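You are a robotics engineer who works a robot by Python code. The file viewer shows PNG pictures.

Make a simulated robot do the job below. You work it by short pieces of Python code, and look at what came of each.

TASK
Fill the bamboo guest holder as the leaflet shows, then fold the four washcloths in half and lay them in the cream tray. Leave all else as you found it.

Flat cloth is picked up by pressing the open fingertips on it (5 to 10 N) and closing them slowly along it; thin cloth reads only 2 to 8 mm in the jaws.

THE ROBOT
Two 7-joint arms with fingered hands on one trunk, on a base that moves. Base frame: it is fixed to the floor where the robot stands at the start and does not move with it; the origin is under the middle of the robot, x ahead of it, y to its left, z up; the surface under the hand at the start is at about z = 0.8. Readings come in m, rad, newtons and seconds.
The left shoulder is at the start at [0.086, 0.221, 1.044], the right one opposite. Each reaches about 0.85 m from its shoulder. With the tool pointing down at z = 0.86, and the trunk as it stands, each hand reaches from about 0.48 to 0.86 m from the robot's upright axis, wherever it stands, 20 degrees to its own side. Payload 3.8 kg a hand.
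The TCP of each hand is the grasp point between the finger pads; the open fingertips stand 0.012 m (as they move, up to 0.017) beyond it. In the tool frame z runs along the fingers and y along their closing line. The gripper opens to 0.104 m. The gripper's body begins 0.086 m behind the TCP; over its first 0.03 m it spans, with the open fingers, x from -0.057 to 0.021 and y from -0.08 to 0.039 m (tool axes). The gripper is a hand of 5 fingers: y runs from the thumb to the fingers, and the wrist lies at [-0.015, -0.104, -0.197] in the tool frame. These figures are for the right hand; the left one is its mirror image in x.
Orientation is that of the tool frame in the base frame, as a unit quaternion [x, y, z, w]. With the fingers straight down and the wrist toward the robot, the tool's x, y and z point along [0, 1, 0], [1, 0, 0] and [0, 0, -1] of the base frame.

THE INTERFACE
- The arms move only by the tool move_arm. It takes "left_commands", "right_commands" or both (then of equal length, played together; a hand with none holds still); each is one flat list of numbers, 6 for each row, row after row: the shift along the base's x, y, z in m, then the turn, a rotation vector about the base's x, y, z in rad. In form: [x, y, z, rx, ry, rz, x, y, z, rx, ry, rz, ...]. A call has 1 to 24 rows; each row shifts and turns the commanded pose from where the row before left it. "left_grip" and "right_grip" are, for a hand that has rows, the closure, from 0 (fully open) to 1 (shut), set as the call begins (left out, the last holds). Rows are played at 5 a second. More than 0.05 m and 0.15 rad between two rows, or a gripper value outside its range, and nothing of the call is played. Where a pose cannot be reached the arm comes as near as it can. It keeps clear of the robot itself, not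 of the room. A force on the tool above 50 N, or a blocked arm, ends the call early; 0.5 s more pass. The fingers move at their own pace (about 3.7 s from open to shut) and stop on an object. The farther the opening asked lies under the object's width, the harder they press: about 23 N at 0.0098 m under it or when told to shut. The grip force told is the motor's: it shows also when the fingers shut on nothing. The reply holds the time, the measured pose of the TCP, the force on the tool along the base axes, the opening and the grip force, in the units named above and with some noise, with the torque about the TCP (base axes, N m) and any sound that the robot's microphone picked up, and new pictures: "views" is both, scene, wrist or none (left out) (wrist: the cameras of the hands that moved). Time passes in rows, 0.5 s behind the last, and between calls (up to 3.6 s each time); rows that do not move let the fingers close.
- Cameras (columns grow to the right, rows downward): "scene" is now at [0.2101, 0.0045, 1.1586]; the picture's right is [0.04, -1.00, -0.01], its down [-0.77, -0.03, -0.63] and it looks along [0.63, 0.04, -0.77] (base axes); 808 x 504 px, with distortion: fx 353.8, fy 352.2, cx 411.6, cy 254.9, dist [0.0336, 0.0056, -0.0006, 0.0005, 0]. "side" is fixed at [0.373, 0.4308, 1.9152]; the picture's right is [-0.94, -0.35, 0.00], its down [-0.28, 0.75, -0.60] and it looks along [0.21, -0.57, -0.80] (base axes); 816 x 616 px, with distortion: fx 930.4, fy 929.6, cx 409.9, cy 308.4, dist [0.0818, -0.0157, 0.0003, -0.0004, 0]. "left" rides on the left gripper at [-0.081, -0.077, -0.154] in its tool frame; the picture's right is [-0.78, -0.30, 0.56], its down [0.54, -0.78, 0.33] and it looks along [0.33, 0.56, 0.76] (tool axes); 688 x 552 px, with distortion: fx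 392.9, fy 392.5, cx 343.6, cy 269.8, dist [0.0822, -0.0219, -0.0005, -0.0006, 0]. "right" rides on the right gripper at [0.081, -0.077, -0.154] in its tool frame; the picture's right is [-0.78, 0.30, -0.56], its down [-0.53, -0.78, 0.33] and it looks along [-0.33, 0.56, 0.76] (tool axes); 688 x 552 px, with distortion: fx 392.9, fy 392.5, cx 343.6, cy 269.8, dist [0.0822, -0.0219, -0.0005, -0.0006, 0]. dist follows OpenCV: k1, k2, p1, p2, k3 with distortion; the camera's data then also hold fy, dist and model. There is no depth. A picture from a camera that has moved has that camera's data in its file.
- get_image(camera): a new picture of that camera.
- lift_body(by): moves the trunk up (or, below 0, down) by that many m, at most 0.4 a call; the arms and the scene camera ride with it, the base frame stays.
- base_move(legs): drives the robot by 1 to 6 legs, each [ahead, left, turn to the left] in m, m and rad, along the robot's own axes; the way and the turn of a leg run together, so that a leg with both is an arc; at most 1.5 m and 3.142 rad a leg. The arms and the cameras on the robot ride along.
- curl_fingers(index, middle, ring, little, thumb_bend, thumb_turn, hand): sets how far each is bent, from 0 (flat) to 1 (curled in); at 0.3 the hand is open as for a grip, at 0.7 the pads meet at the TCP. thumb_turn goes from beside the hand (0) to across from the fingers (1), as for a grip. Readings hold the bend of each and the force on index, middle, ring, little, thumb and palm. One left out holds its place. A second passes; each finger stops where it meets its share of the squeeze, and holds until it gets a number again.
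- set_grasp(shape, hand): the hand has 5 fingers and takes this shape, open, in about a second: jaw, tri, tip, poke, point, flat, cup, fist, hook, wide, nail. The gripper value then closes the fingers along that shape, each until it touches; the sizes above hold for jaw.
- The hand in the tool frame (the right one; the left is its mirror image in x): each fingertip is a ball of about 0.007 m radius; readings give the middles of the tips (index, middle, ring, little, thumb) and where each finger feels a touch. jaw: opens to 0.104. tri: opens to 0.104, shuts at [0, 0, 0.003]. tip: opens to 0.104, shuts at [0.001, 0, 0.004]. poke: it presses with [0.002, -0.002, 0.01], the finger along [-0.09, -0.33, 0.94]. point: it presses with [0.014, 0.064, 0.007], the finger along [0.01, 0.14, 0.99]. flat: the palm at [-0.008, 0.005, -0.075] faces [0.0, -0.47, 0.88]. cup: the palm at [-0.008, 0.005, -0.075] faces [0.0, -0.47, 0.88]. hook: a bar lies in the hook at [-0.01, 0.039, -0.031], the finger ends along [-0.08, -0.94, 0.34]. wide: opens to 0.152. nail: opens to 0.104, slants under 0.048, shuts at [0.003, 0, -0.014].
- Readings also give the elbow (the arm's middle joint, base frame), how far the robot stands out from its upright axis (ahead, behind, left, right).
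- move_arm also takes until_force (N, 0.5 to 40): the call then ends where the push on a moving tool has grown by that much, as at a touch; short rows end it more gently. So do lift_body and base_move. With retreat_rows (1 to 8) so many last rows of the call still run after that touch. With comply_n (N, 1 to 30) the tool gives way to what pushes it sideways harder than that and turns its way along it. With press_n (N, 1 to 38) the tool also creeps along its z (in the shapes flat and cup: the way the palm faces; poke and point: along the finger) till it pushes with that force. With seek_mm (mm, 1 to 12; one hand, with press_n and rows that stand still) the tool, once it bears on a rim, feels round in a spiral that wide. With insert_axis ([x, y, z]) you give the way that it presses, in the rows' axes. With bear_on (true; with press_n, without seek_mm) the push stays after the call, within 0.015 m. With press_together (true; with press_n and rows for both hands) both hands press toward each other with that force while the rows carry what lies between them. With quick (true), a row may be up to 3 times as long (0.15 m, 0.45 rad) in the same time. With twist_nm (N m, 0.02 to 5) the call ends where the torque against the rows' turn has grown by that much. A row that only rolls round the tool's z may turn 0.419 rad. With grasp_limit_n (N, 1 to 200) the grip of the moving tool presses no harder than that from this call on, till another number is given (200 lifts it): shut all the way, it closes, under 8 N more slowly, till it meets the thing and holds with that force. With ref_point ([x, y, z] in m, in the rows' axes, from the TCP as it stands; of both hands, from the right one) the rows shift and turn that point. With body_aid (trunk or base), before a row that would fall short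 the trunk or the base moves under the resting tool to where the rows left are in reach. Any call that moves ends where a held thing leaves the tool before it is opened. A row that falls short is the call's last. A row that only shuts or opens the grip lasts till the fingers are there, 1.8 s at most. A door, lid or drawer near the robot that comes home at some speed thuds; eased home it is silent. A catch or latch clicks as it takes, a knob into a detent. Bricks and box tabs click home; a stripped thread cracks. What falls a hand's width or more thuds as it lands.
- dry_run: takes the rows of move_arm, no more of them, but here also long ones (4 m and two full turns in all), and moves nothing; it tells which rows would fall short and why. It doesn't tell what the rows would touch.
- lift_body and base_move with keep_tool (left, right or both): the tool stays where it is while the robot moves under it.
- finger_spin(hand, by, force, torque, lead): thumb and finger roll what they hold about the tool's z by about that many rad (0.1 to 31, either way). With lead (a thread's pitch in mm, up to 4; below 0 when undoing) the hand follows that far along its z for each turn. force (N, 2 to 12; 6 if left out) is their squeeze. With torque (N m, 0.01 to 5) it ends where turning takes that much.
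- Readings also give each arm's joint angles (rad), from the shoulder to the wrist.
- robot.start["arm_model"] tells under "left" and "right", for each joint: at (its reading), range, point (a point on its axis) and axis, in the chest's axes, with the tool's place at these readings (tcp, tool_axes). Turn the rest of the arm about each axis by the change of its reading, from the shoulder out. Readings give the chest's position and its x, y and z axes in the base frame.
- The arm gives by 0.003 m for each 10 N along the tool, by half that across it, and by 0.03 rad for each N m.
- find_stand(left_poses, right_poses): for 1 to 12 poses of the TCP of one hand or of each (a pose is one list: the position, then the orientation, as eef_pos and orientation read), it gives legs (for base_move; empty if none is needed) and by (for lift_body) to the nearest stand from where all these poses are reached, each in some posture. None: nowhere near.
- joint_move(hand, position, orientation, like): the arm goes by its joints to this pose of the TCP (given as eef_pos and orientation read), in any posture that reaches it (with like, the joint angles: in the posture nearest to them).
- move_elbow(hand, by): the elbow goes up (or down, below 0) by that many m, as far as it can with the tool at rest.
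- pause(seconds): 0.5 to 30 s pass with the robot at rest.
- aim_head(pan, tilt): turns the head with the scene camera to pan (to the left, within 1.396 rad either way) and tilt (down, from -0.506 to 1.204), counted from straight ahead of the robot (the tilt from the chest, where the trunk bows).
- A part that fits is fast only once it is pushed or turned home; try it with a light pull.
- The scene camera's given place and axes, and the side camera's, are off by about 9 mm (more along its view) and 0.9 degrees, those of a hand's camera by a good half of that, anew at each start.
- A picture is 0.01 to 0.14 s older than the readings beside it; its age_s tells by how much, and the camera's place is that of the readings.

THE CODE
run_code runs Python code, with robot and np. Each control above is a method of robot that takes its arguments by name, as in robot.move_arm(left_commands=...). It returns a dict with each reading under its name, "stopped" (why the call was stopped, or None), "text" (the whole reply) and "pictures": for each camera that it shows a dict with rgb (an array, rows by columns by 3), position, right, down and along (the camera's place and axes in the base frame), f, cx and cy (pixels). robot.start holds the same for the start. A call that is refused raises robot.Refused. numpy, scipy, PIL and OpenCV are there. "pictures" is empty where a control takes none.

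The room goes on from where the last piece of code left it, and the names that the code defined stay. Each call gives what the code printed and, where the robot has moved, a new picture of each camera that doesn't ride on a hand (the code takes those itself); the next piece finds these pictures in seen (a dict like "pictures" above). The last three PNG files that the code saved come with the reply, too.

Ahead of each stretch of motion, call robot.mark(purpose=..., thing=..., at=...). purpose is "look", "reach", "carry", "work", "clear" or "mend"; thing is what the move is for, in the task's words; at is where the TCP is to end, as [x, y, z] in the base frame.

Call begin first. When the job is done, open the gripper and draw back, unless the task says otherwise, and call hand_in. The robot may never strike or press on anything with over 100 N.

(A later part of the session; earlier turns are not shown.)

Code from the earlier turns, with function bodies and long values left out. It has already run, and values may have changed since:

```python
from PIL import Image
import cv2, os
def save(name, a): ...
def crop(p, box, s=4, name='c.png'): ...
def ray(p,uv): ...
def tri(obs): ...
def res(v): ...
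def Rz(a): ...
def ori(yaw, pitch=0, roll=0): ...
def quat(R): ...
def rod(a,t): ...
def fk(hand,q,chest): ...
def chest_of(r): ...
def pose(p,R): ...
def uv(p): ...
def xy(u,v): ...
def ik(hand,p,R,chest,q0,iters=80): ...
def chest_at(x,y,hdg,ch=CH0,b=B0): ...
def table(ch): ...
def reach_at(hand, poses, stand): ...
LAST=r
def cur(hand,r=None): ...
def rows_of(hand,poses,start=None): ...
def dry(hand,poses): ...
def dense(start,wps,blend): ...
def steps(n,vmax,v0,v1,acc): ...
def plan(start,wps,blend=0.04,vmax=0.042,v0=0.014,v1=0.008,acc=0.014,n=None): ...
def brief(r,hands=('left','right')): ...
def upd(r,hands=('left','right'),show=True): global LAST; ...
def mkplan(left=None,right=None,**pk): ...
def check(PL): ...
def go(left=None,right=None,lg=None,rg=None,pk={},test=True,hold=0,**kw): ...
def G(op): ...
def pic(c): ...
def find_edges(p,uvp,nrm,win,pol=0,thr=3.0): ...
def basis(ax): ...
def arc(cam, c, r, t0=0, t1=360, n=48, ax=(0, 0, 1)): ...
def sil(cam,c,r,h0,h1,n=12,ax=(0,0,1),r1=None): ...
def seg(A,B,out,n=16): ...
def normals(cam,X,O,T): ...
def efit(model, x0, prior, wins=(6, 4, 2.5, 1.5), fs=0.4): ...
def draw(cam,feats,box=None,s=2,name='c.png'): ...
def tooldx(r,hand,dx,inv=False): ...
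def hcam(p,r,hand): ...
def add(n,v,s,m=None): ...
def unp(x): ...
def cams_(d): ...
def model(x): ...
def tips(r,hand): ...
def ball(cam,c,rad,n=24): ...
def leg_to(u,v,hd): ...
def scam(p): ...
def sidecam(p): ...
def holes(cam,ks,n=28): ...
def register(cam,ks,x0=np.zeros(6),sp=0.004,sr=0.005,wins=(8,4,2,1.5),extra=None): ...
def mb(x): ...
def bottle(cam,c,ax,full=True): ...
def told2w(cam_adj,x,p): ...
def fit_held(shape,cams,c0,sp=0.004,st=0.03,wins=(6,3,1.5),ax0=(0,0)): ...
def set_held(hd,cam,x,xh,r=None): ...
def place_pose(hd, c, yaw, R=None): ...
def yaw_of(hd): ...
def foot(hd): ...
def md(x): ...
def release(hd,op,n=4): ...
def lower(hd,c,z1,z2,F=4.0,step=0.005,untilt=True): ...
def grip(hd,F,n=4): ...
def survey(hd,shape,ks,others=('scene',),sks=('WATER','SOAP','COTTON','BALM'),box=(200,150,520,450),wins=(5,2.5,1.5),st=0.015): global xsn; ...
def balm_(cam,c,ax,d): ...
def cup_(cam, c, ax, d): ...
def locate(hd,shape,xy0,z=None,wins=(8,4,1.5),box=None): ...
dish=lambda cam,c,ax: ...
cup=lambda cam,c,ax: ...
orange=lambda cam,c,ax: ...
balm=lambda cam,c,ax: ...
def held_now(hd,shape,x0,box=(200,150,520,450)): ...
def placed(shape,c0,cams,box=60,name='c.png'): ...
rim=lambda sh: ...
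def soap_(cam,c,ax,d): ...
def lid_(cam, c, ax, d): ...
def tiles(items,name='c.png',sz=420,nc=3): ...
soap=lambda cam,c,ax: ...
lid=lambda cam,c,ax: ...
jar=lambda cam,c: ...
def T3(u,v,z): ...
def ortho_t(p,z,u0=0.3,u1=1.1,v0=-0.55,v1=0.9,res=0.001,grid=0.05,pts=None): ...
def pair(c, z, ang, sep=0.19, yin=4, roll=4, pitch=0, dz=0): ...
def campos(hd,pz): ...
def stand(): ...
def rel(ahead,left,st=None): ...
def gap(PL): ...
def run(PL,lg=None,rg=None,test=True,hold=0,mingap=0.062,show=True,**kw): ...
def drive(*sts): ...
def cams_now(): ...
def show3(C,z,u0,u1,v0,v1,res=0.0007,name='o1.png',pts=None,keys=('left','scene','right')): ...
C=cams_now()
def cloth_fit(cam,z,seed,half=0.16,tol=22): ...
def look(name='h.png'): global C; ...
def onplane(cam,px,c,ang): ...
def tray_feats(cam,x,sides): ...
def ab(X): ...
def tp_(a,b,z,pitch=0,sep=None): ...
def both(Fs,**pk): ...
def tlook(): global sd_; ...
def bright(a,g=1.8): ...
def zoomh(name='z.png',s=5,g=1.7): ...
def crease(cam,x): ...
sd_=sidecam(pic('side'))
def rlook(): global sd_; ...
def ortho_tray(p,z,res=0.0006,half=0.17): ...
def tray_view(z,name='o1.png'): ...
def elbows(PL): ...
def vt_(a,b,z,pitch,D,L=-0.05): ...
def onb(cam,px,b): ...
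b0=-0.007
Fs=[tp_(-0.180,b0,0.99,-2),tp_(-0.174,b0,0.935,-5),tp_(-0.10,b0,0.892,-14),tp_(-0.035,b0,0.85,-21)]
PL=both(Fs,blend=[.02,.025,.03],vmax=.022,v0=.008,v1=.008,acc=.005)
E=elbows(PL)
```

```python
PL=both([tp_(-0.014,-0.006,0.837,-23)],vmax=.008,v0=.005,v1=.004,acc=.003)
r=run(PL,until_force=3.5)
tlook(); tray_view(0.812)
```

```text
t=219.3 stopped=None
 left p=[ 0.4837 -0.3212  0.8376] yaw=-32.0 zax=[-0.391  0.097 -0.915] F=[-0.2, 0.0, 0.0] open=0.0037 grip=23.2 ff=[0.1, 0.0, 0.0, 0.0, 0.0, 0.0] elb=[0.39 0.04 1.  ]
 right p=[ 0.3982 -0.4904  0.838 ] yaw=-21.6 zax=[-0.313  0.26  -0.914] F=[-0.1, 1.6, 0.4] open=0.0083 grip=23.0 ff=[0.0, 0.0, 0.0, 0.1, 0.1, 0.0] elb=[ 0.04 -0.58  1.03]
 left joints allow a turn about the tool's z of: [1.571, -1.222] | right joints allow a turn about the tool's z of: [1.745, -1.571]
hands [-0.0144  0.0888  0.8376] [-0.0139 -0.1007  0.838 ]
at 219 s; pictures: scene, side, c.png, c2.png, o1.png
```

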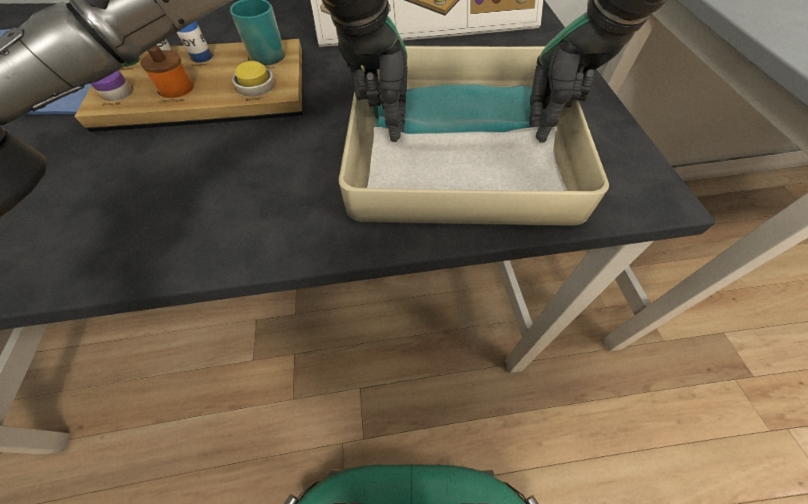

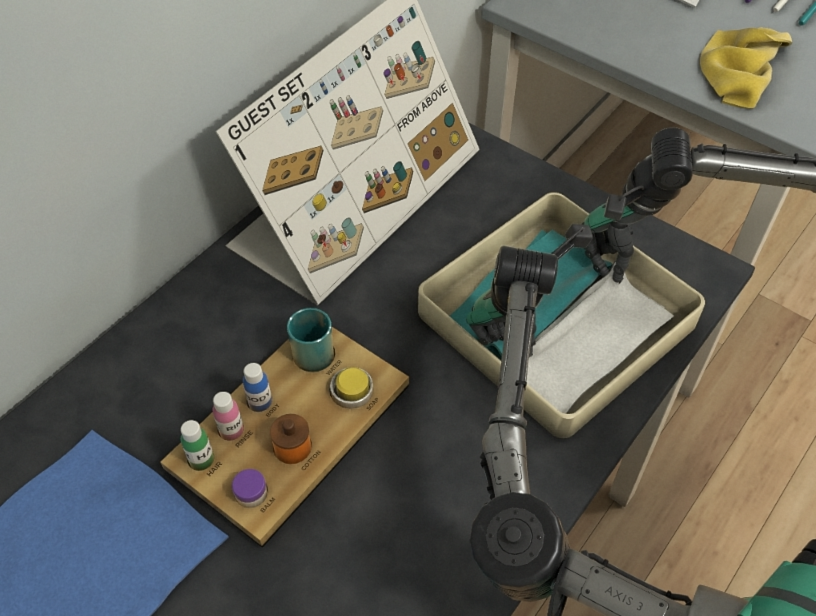

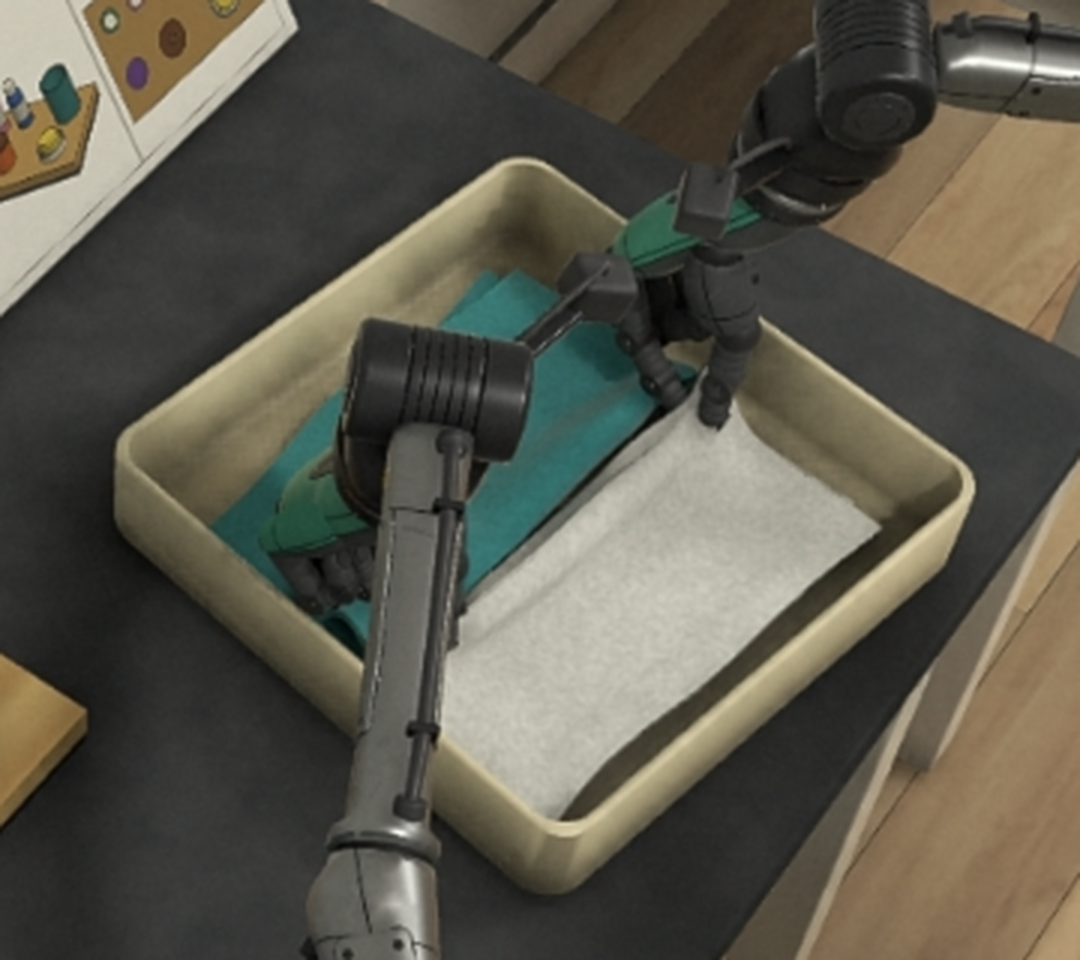

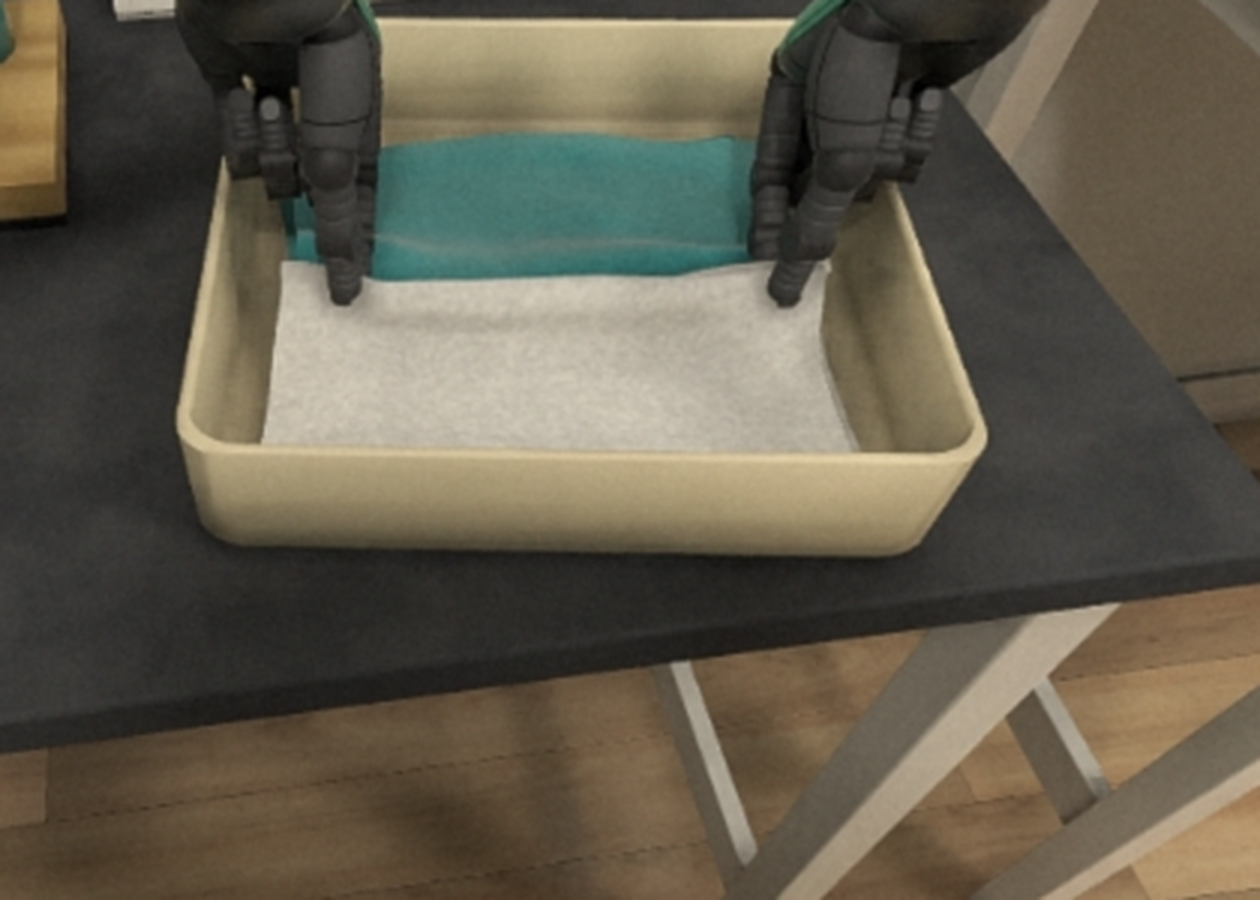

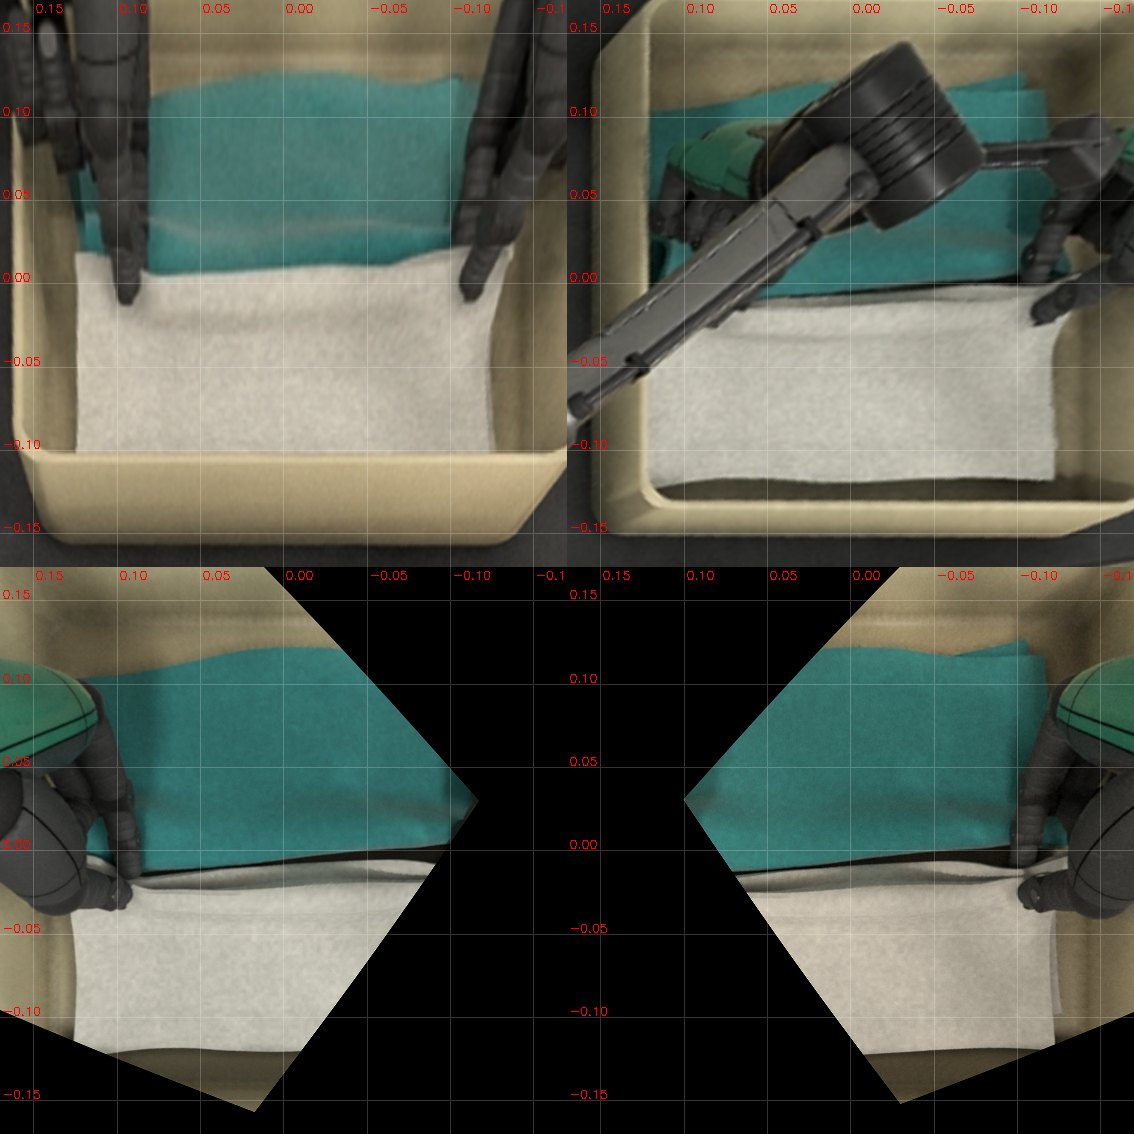

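```python
def stretch(a,lo=120,hi=215): return np.clip((a.astype('f4')-lo)*255/(hi-lo),0,255).astype('u1')
a=Image.fromarray(C['left']['rgb']).crop((290,300,560,552)).resize((810,756),Image.LANCZOS)
b=Image.fromarray(C['right']['rgb']).crop((130,300,400,552)).resize((810,756),Image.LANCZOS)
save('z.png',np.hstack([np.array(a),np.array(b)]))
g=cv2.GaussianBlur(ortho_tray(sd_,0.815),(0,0),3)
save('z2.png',np.hstack([stretch(g,150,215),stretch(cv2.GaussianBlur(ortho_tray(C['left'],0.815),(0,0),3),140,200),stretch(cv2.GaussianBlur(ortho_tray(C['right'],0.815),(0,0),3),130,210)]))
```

```text
at 219 s; pictures: z.png, z2.png
```

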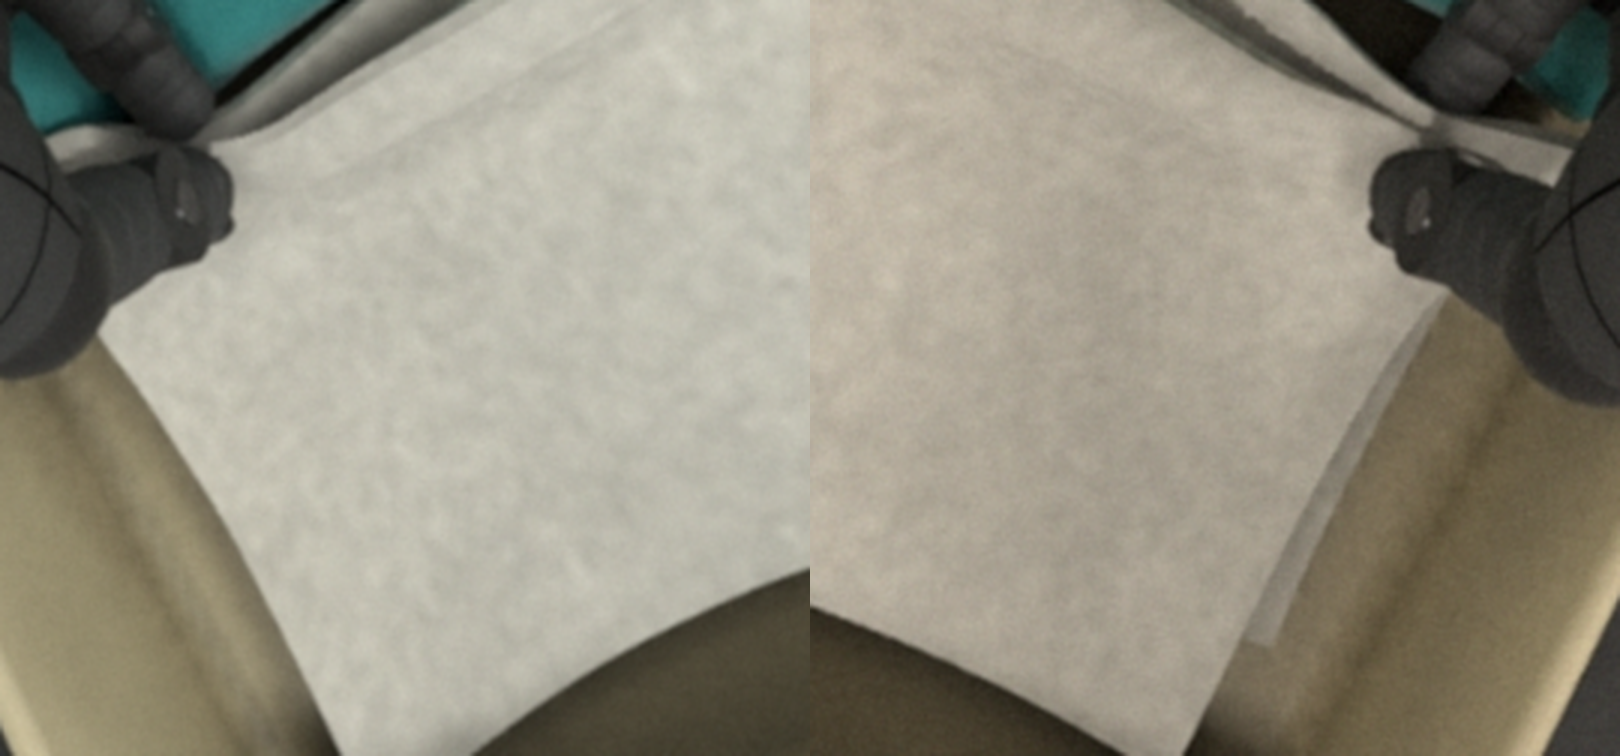

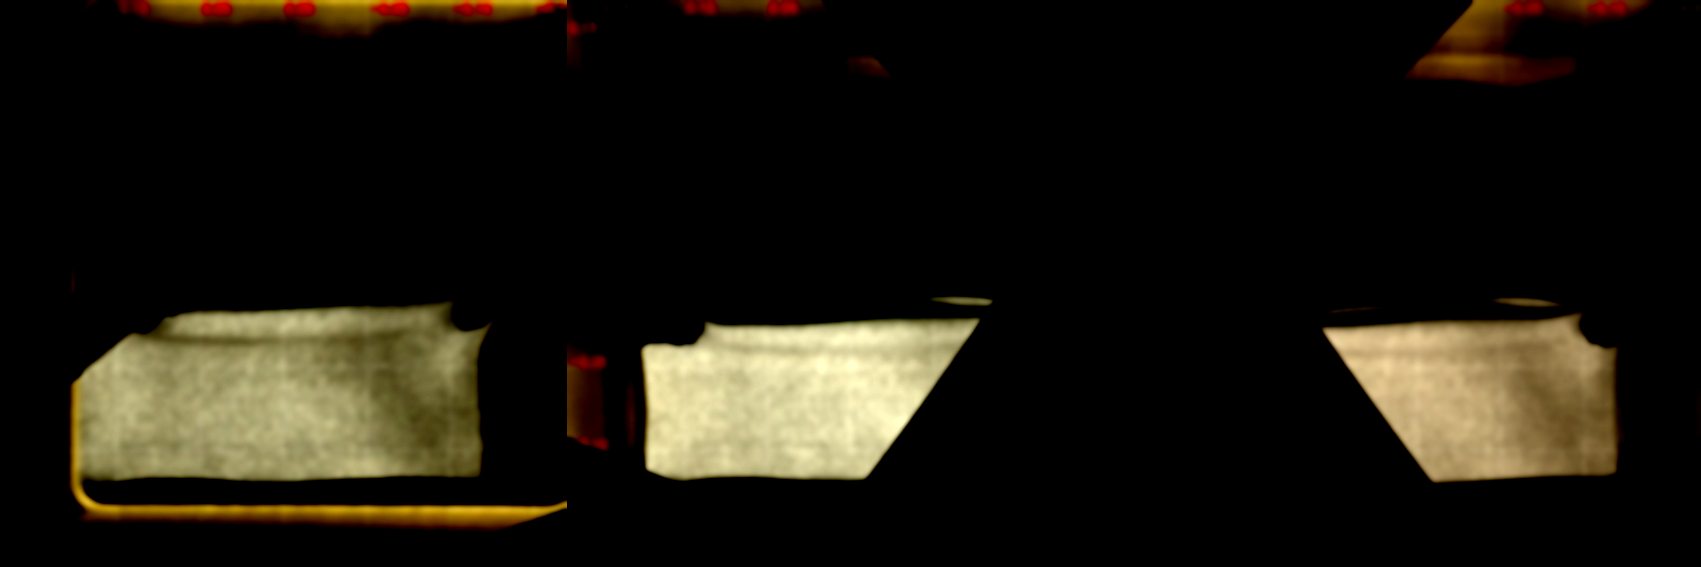

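```python
F=pair([0.525,0.687],0.875,0.0,0.192,5,5,0)
old={'left':(np.array([0.7277,0.6027,0.8705]),F['left'][1]),'right':(np.array([0.6724,0.4168,0.8713]),F['right'][1])}
def oldpt(hd,px,z=0.804):
    p,R=cur(hd); cam=C[hd]; d=ray(cam,np.array(px,float))[0]
    o=old[hd][0]+old[hd][1]@R.T@(cam['position']-p); d=old[hd][1]@R.T@d
    X=o+d*(z-o[2])/d[2]; return uv(X)
print('pinch',uv(old['left'][0]),uv(old['right'][0]))
print('nearL',oldpt('left',(408,534)),'farL',oldpt('right',(704-688,50)))
print('nearR',oldpt('right',(942-688,519)),'farR',oldpt('left',(643,66)))
```

```text
pinch [0.5252 0.7855] [0.5253 0.5915]
nearL [0.4488 0.8195] farL [0.6016 0.8165]
nearR [0.4525 0.5746] farR [0.6012 0.5704]
at 219 s; pictures: none, as the robot has not moved
```

```python
robot.mark(purpose='clear',thing='white washcloth',at=[float(x) for x in tp_(0.0,-0.006,0.885,-12)['right'][0]])
PL=both([tp_(-0.018,-0.006,0.845,-21)],vmax=.003,v0=.001,v1=.003,acc=.001,n=5)
r=run(PL,lg=G(0.04),rg=G(0.04),until_force=4)
PL=both([tp_(0.0,-0.006,0.885,-12)],vmax=.014,v0=.006,v1=.008,acc=.004)
r=run(PL)
tlook(); tray_view(0.814)
```

```text
t=220.9 stopped=None
 left p=[ 0.4814 -0.3202  0.8446] yaw=-32.4 zax=[-0.372  0.092 -0.924] F=[0.2, -0.1, -0.2] open=0.0430 grip=0.1 ff=[0.0, 0.1, 0.1, 0.1, 0.1, 0.0] elb=[0.4  0.04 1.  ]
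 right p=[ 0.3944 -0.489   0.8447] yaw=-21.5 zax=[-0.288  0.242 -0.926] F=[-0.2, 1.5, 0.2] open=0.0409 grip=0.1 ff=[0.1, 0.0, 0.0, 0.1, 0.0, 0.0] elb=[ 0.03 -0.58  1.03]
 left joints allow a turn about the tool's z of: [1.571, -1.396] | right joints allow a turn about the tool's z of: [1.745, -1.745]
t=222.7 stopped=None
 left p=[ 0.497  -0.3266  0.8853] yaw=-32.1 zax=[-0.223  0.021 -0.975] F=[0.6, 0.2, 0.0] open=0.0430 grip=0.0 ff=[0.1, 0.0, 0.0, 0.0, 0.0, 0.0] elb=[0.4  0.05 1.02]
 right p=[ 0.4103 -0.4971  0.885 ] yaw=-21.7 zax=[-0.15   0.174 -0.973] F=[-0.2, 0.8, 0.1] open=0.0408 grip=0.1 ff=[0.0, 0.0, 0.0, 0.0, 0.1, 0.0] elb=[ 0.02 -0.59  1.05]
 left joints allow a turn about the tool's z of: [1.745, -1.571] | right joints allow a turn about the tool's z of: [1.92, -1.745]
hands [-0.0001  0.0901  0.8853] [-0.     -0.1012  0.885 ]
at 223 s; pictures: scene, side, c.png, c2.png, o1.png
```

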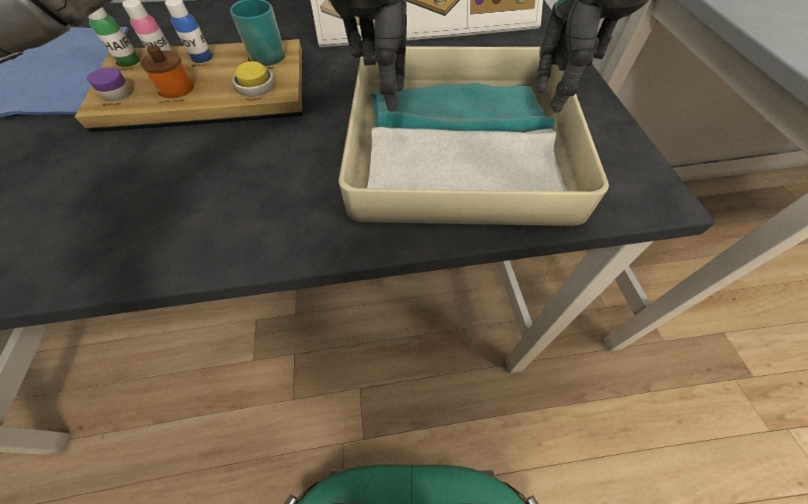

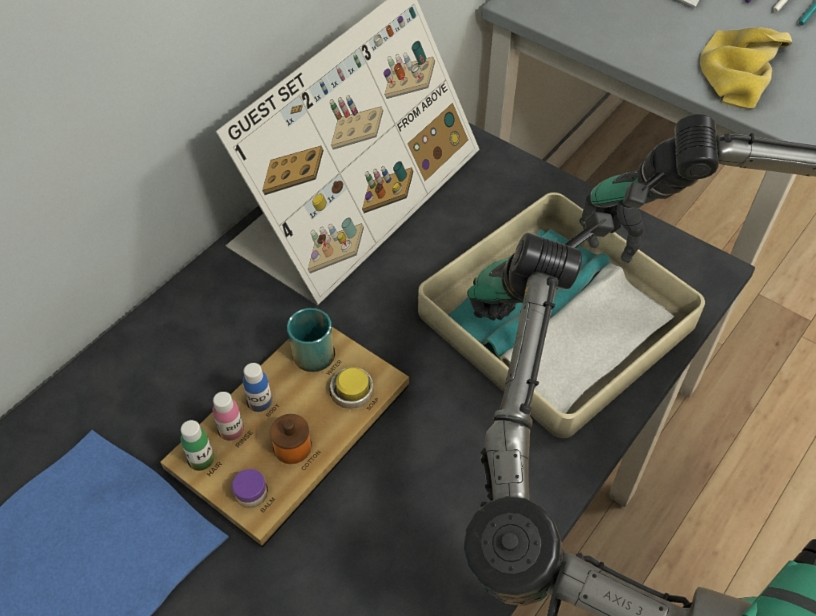

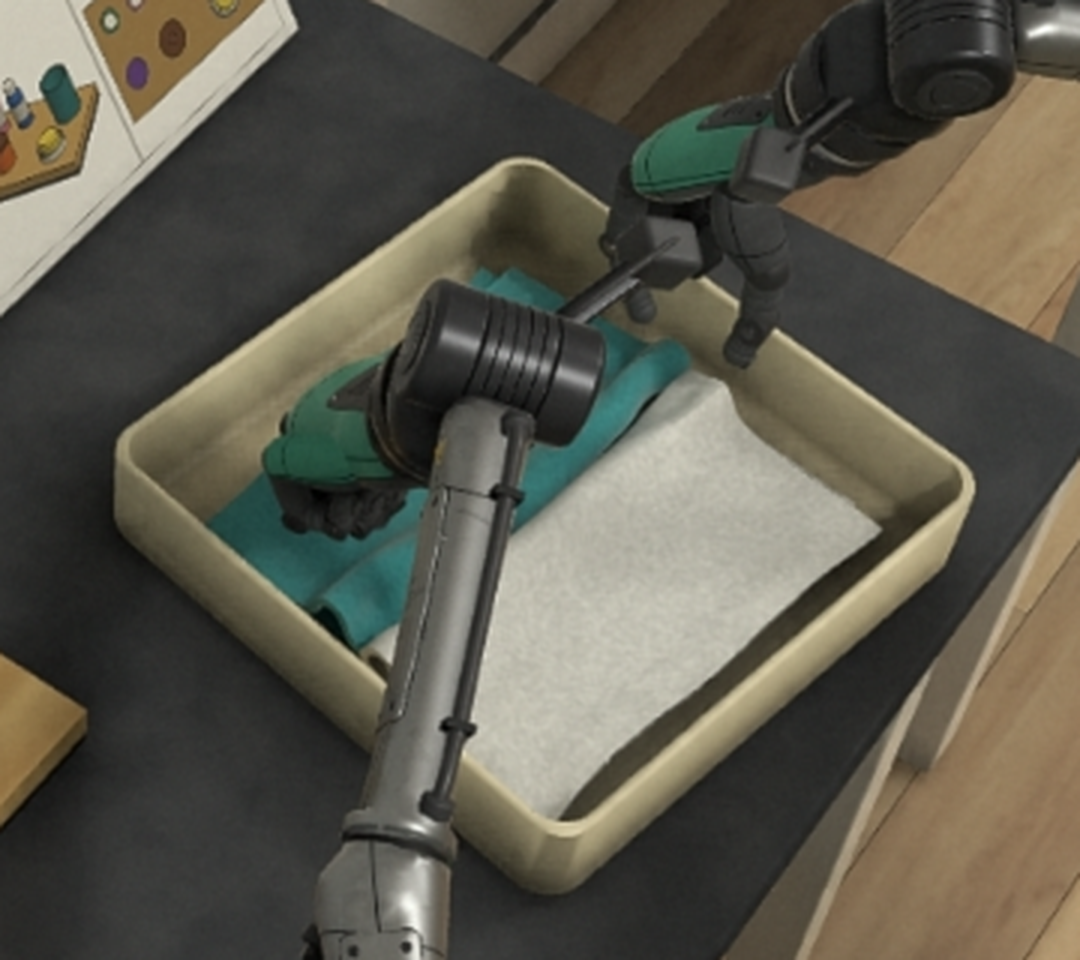

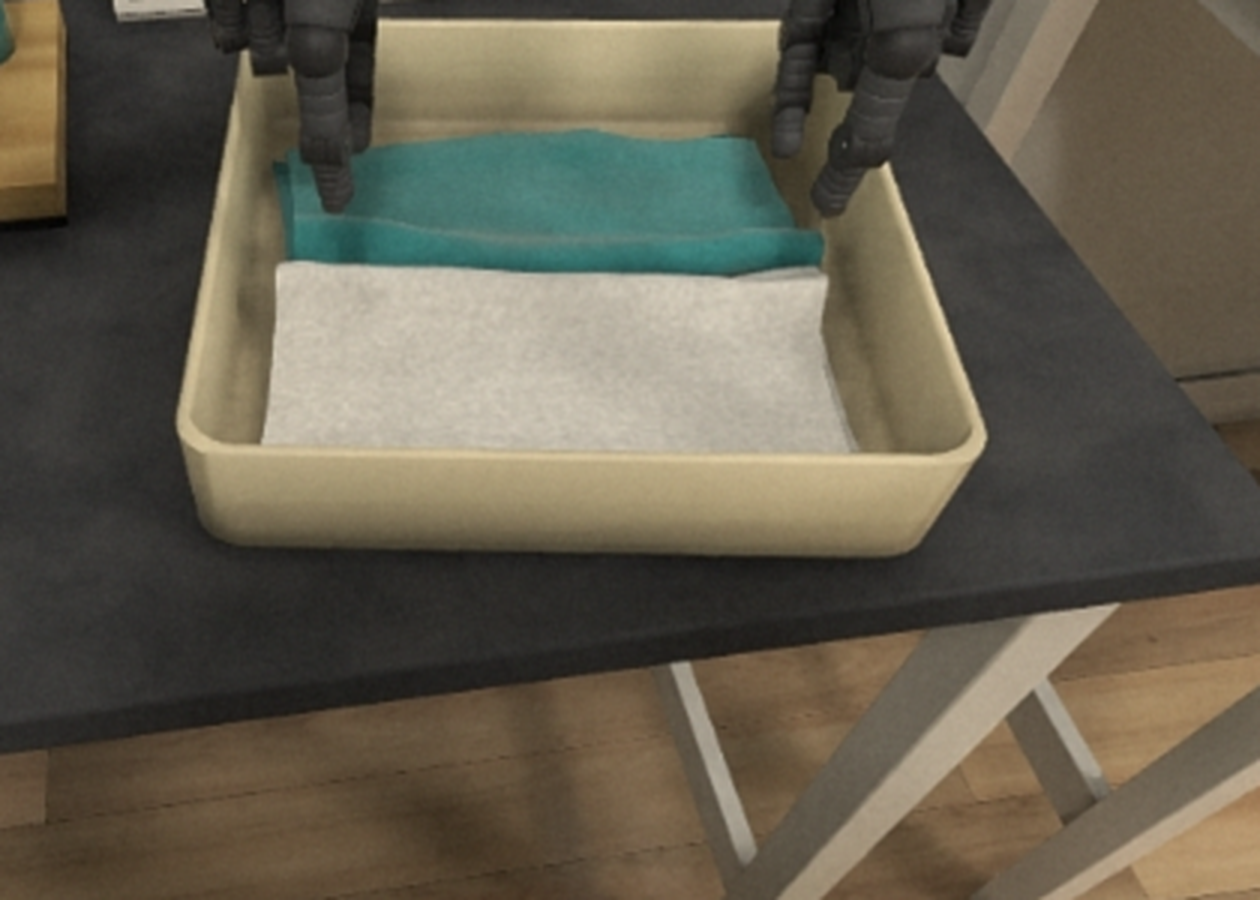

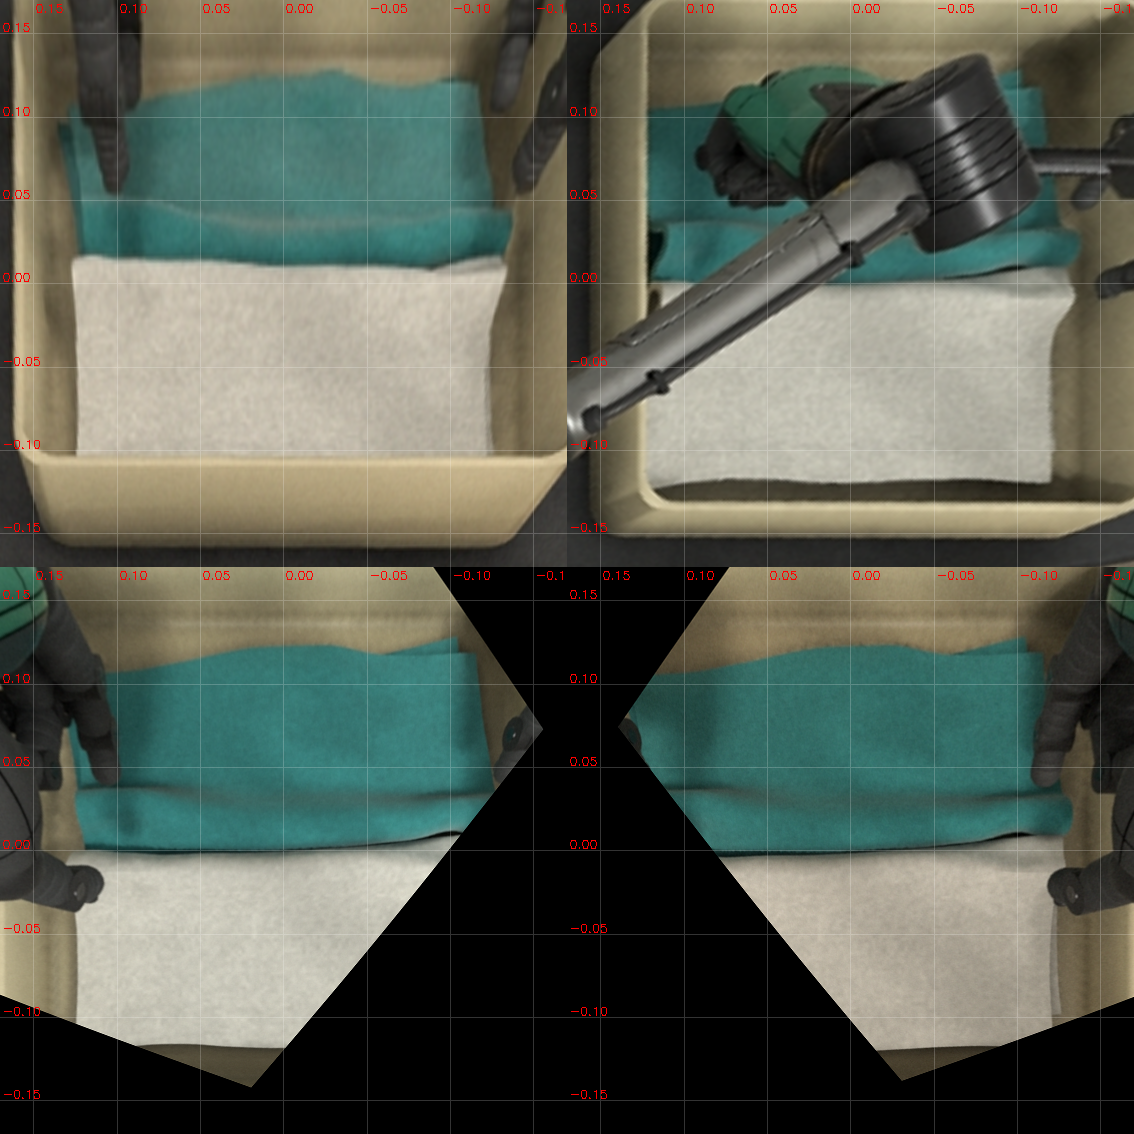

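```python
for nm,obs in {'tealR':[(C['scene'],np.array([554,117.7])),(sd_,np.array([607.7,254.]))],
               'whiteR':[(C['scene'],np.array([555.7,132.7])),(sd_,np.array([620.7,268.3]))],
               'tealL':[(C['scene'],np.array([280+294/3,40+217/3])),(sd_,np.array([380+325/3,140+598/3]))],
               'whiteL':[(C['scene'],np.array([280+278/3,40+265/3])),(sd_,np.array([380+372/3,140+648/3]))]}.items():
    X,e=tri(obs); print(nm,ab(X),np.round(e,1))
look(); crop(sd_,(470,230,640,380),7,'c.png')
```

```text
tealR [ 0.0149 -0.1263  0.8323] [0.4 0.3]
whiteR [-0.0149 -0.1226  0.8299] [1.5 1.2]
tealL [0.026  0.118  0.8304] [0.2 0.2]
whiteL [-0.0092  0.1225  0.8308] [0. 0.]
at 223 s; pictures: h.png, c.png
```

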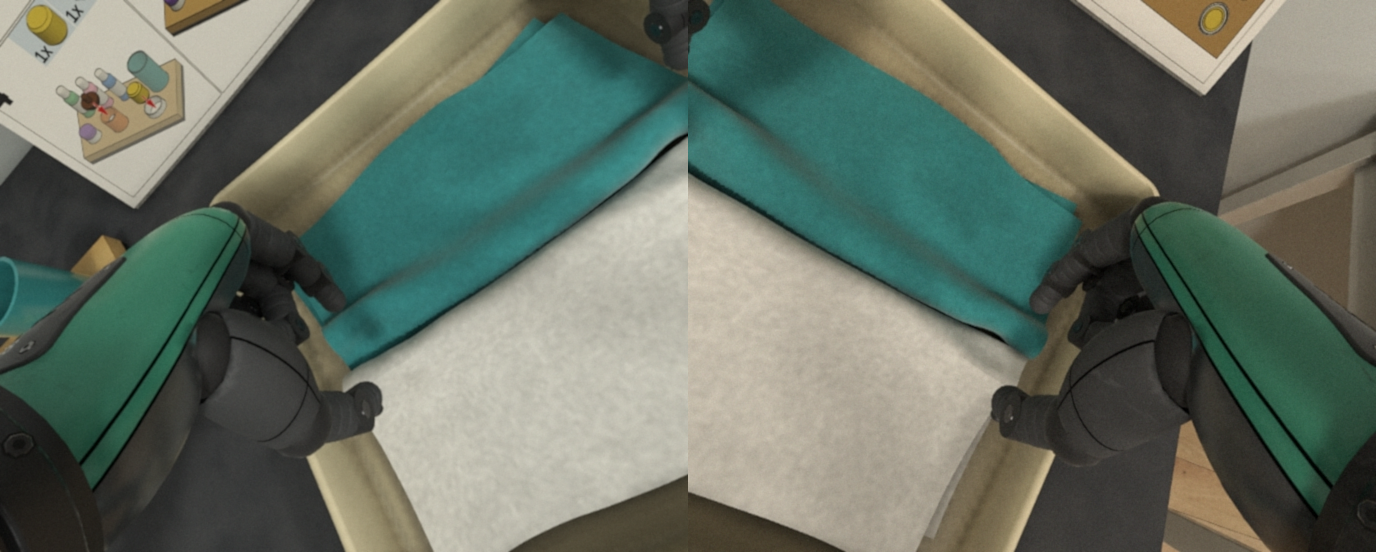

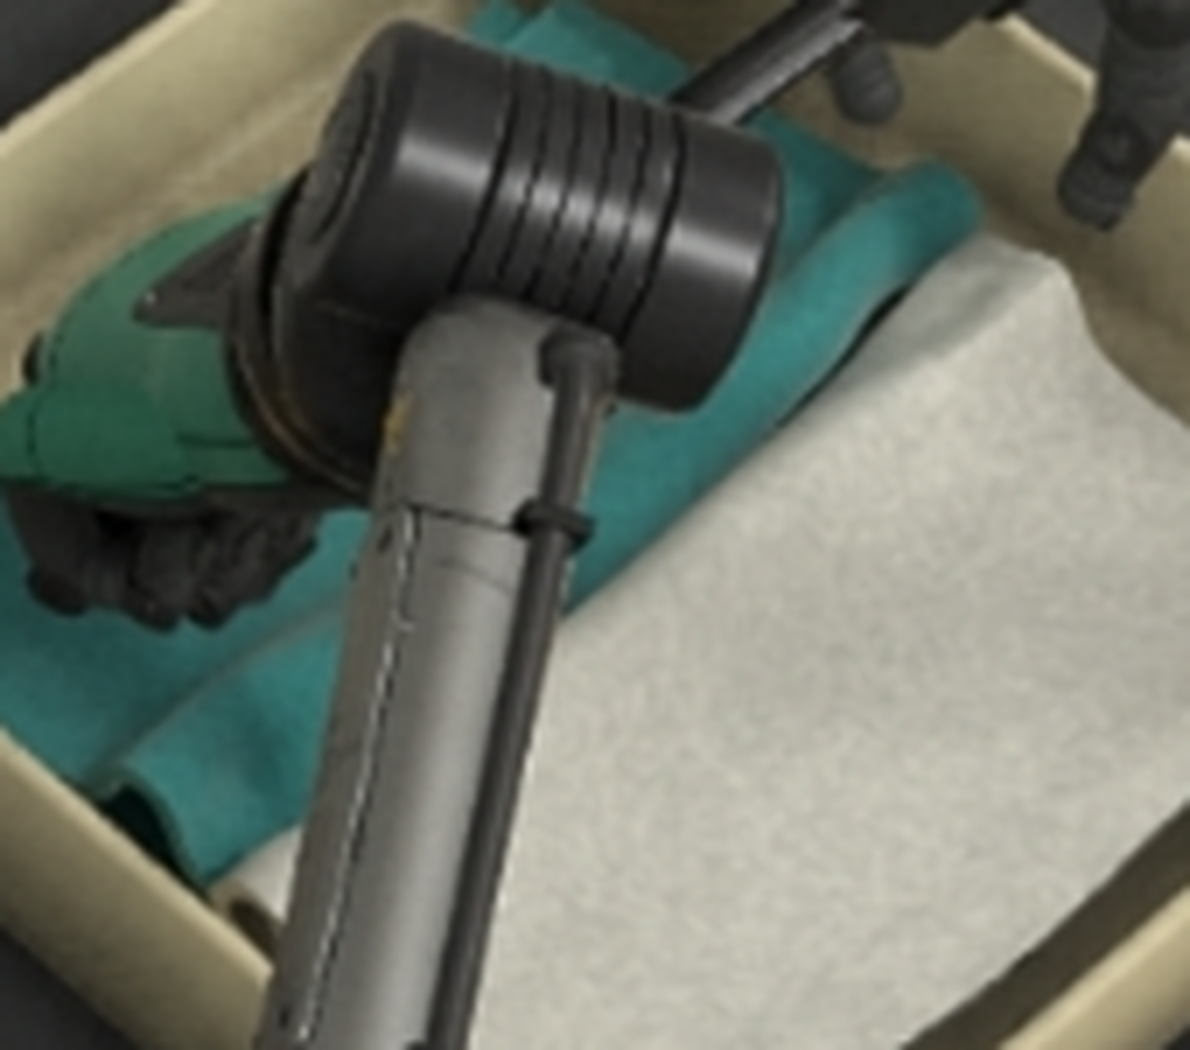

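```python
def virt(c,z,ang,st,sep=0.19,yin=5,roll=5,pitch=0):
    # formation given for a future stand st, expressed at the present stand
    s0=stand(); a=np.radians(st[2]); d=np.array(c)-np.array(st[:2]); ah=d[0]*np.cos(a)+d[1]*np.sin(a); lf=-d[0]*np.sin(a)+d[1]*np.cos(a)
    return pair(rel(ah,lf,s0),z,ang-st[2]+s0[2],sep,yin,roll,pitch)
for SB in ([0.12,0.39,0],[0.14,0.39,0],[0.10,0.39,0]):
    Fs=[virt([0.76,0.414],0.965,0,SB),virt([0.833,0.414],0.93,0,SB),virt([0.833,0.414],0.81,0,SB)]
    PL=both(Fs,blend=0.02,vmax=0.03); E=elbows(PL)
    print(SB,gap(PL),check(PL)[:300],E['left'][-1],E['right'][-1],E['right'][:,2].min())
sd_=sidecam(pic('side'))
save('o1.png',np.hstack([ortho_t(sd_,0.807,0.62,1.02,0.15,0.6,0.0006),ortho_t(sd_,0.90,0.62,1.02,0.15,0.6,0.0006)]))
```

```text
[0.12, 0.39, 0] 0.06939437574985773 every row is in reach [0.3551 0.1924 0.9844 0.0001] [ 0.2601 -0.4719  1.0131  0.0001] 1.0131108830868267
[0.14, 0.39, 0] 0.06939437574985773 every row is in reach [0.3493 0.2089 0.9826 0.0001] [ 0.2513 -0.4861  1.0134  0.0001] 1.0133780314948215
[0.1, 0.39, 0] 0.06939437574985773 every row is in reach [0.3604 0.1738 0.9869 0.0001] [ 0.2691 -0.4551  1.013   0.0001] 1.0129792025288047
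at 223 s; pictures: scene, side, o1.png
```

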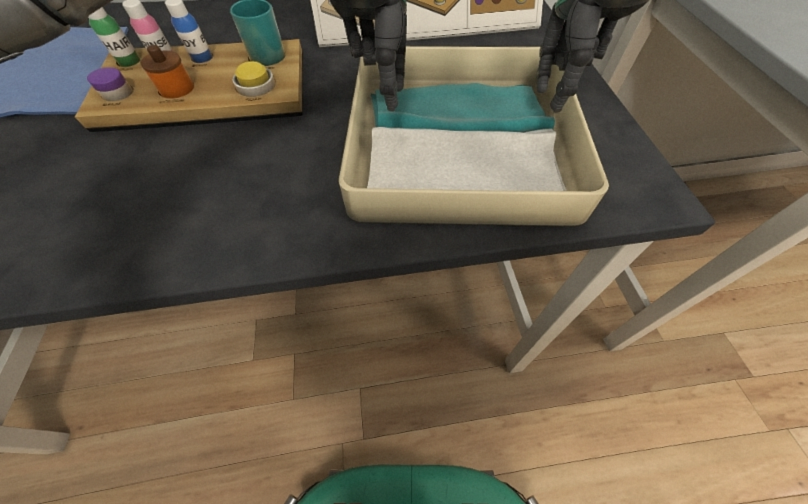

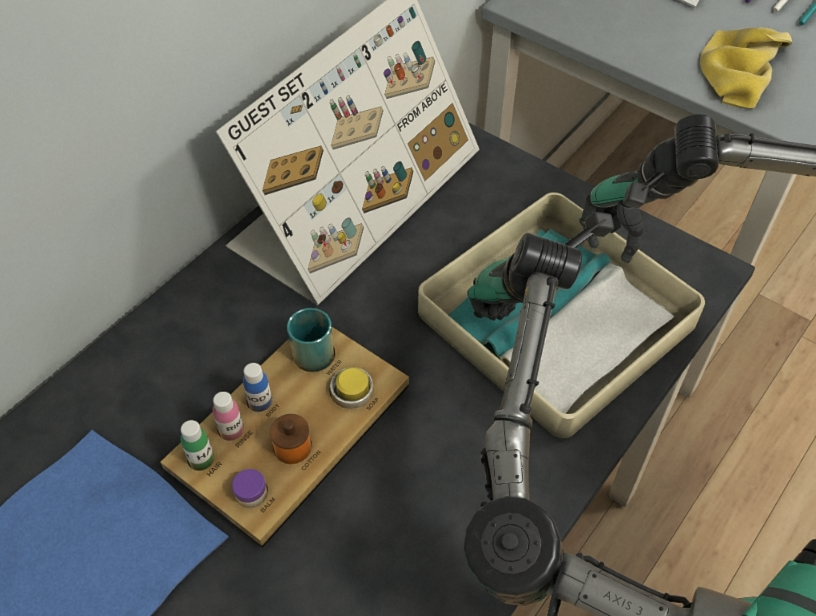

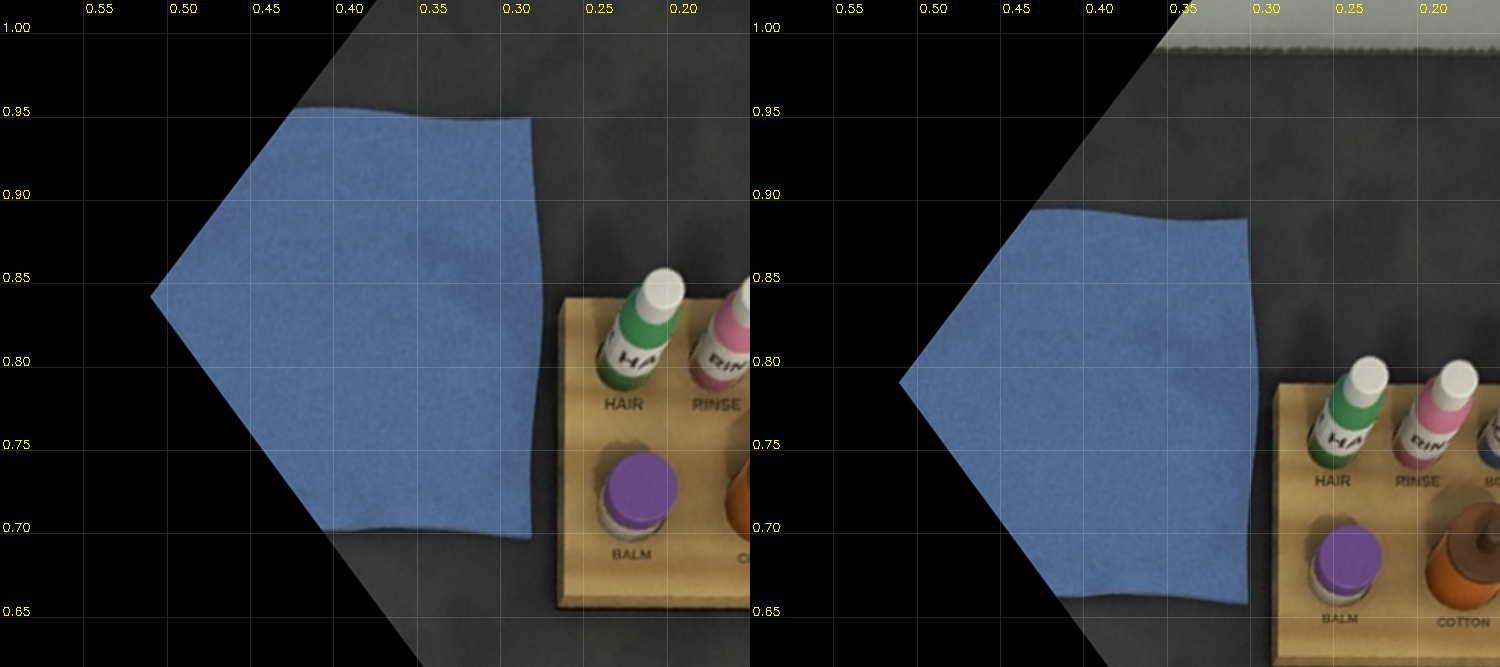

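```python
SB=[0.12,0.39,0]
robot.mark(purpose='reach',thing='blue washcloth',at=[float(x) for x in T3(0.833,0.319,0.83)])
PL=both([virt([0.745,0.375],0.965,0,SB)],vmax=0.03,v0=0.012,v1=0.008,acc=0.008)
r=run(PL,lg=G(0.062),rg=G(0.062))
r=drive(SB)
look(); sd_=sidecam(pic('side'))
show3(C,0.807,0.62,1.02,0.18,0.6,0.0007)
for k in ('scene','left','right'):
    try: print(k,cloth_fit(C[k],0.807,(0.826,0.405),0.145))
    except Exception as e: print(k,e)
```

```text
t=224.7 stopped=None
 left p=[ 0.53   -0.2829  0.9645] yaw=-31.1 zax=[-0.042 -0.072 -0.997] F=[0.3, -0.2, 0.0] open=0.0600 grip=0.1 ff=[0.1, 0.0, 0.1, 0.0, 0.1, 0.0] elb=[0.4  0.1  1.04]
 right p=[ 0.4473 -0.4534  0.9647] yaw=-21.3 zax=[ 0.029  0.078 -0.997] F=[0.2, 0.0, 0.3] open=0.0591 grip=0.1 ff=[0.1, 0.0, 0.0, 0.0, 0.0, 0.0] elb=[ 0.05 -0.57  1.07]
 left joints allow a turn about the tool's z of: [1.92, -1.92] | right joints allow a turn about the tool's z of: [1.92, -1.92]
t=228.1 stopped=None
 left p=[0.8515 0.2495 0.9646] yaw=-21.0 zax=[-0.031 -0.082 -0.996] F=[0.2, 0.2, 0.2] open=0.0600 grip=0.1 ff=[0.1, 0.0, 0.0, 0.1, 0.0, 0.1] elb=[0.65 0.6  1.04]
 right p=[0.799  0.0672 0.9646] yaw=-11.1 zax=[ 0.015  0.082 -0.996] F=[0.1, 0.3, 0.2] open=0.0591 grip=0.0 ff=[0.1, 0.0, 0.1, 0.0, 0.0, 0.0] elb=[ 0.43 -0.12  1.07]
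stand [0.1162 0.3978 0.7291] [0.68, 0.38, 0.44, 0.47]
scene (array([0.8224, 0.4027]), np.float64(-0.456627922515516), array([[0.694, 0.284],
       [0.693, 0.527],
       [0.943, 0.526],
       [0.945, 0.285]]), np.float64(0.06150800000000001))
left (array([0.8297, 0.4049]), np.float64(-0.38789062596912965), array([[0.712, 0.319],
       [0.699, 0.528],
       [0.946, 0.527],
       [0.949, 0.285]]), np.float64(0.05935))
right (array([0.834 , 0.3969]), np.float64(-0.01796829789296225), array([[0.701, 0.284],
       [0.714, 0.452],
       [0.945, 0.53 ],
       [0.948, 0.286]]), np.float64(0.056811))
at 228 s; pictures: scene, side, h.png, o1.png
```

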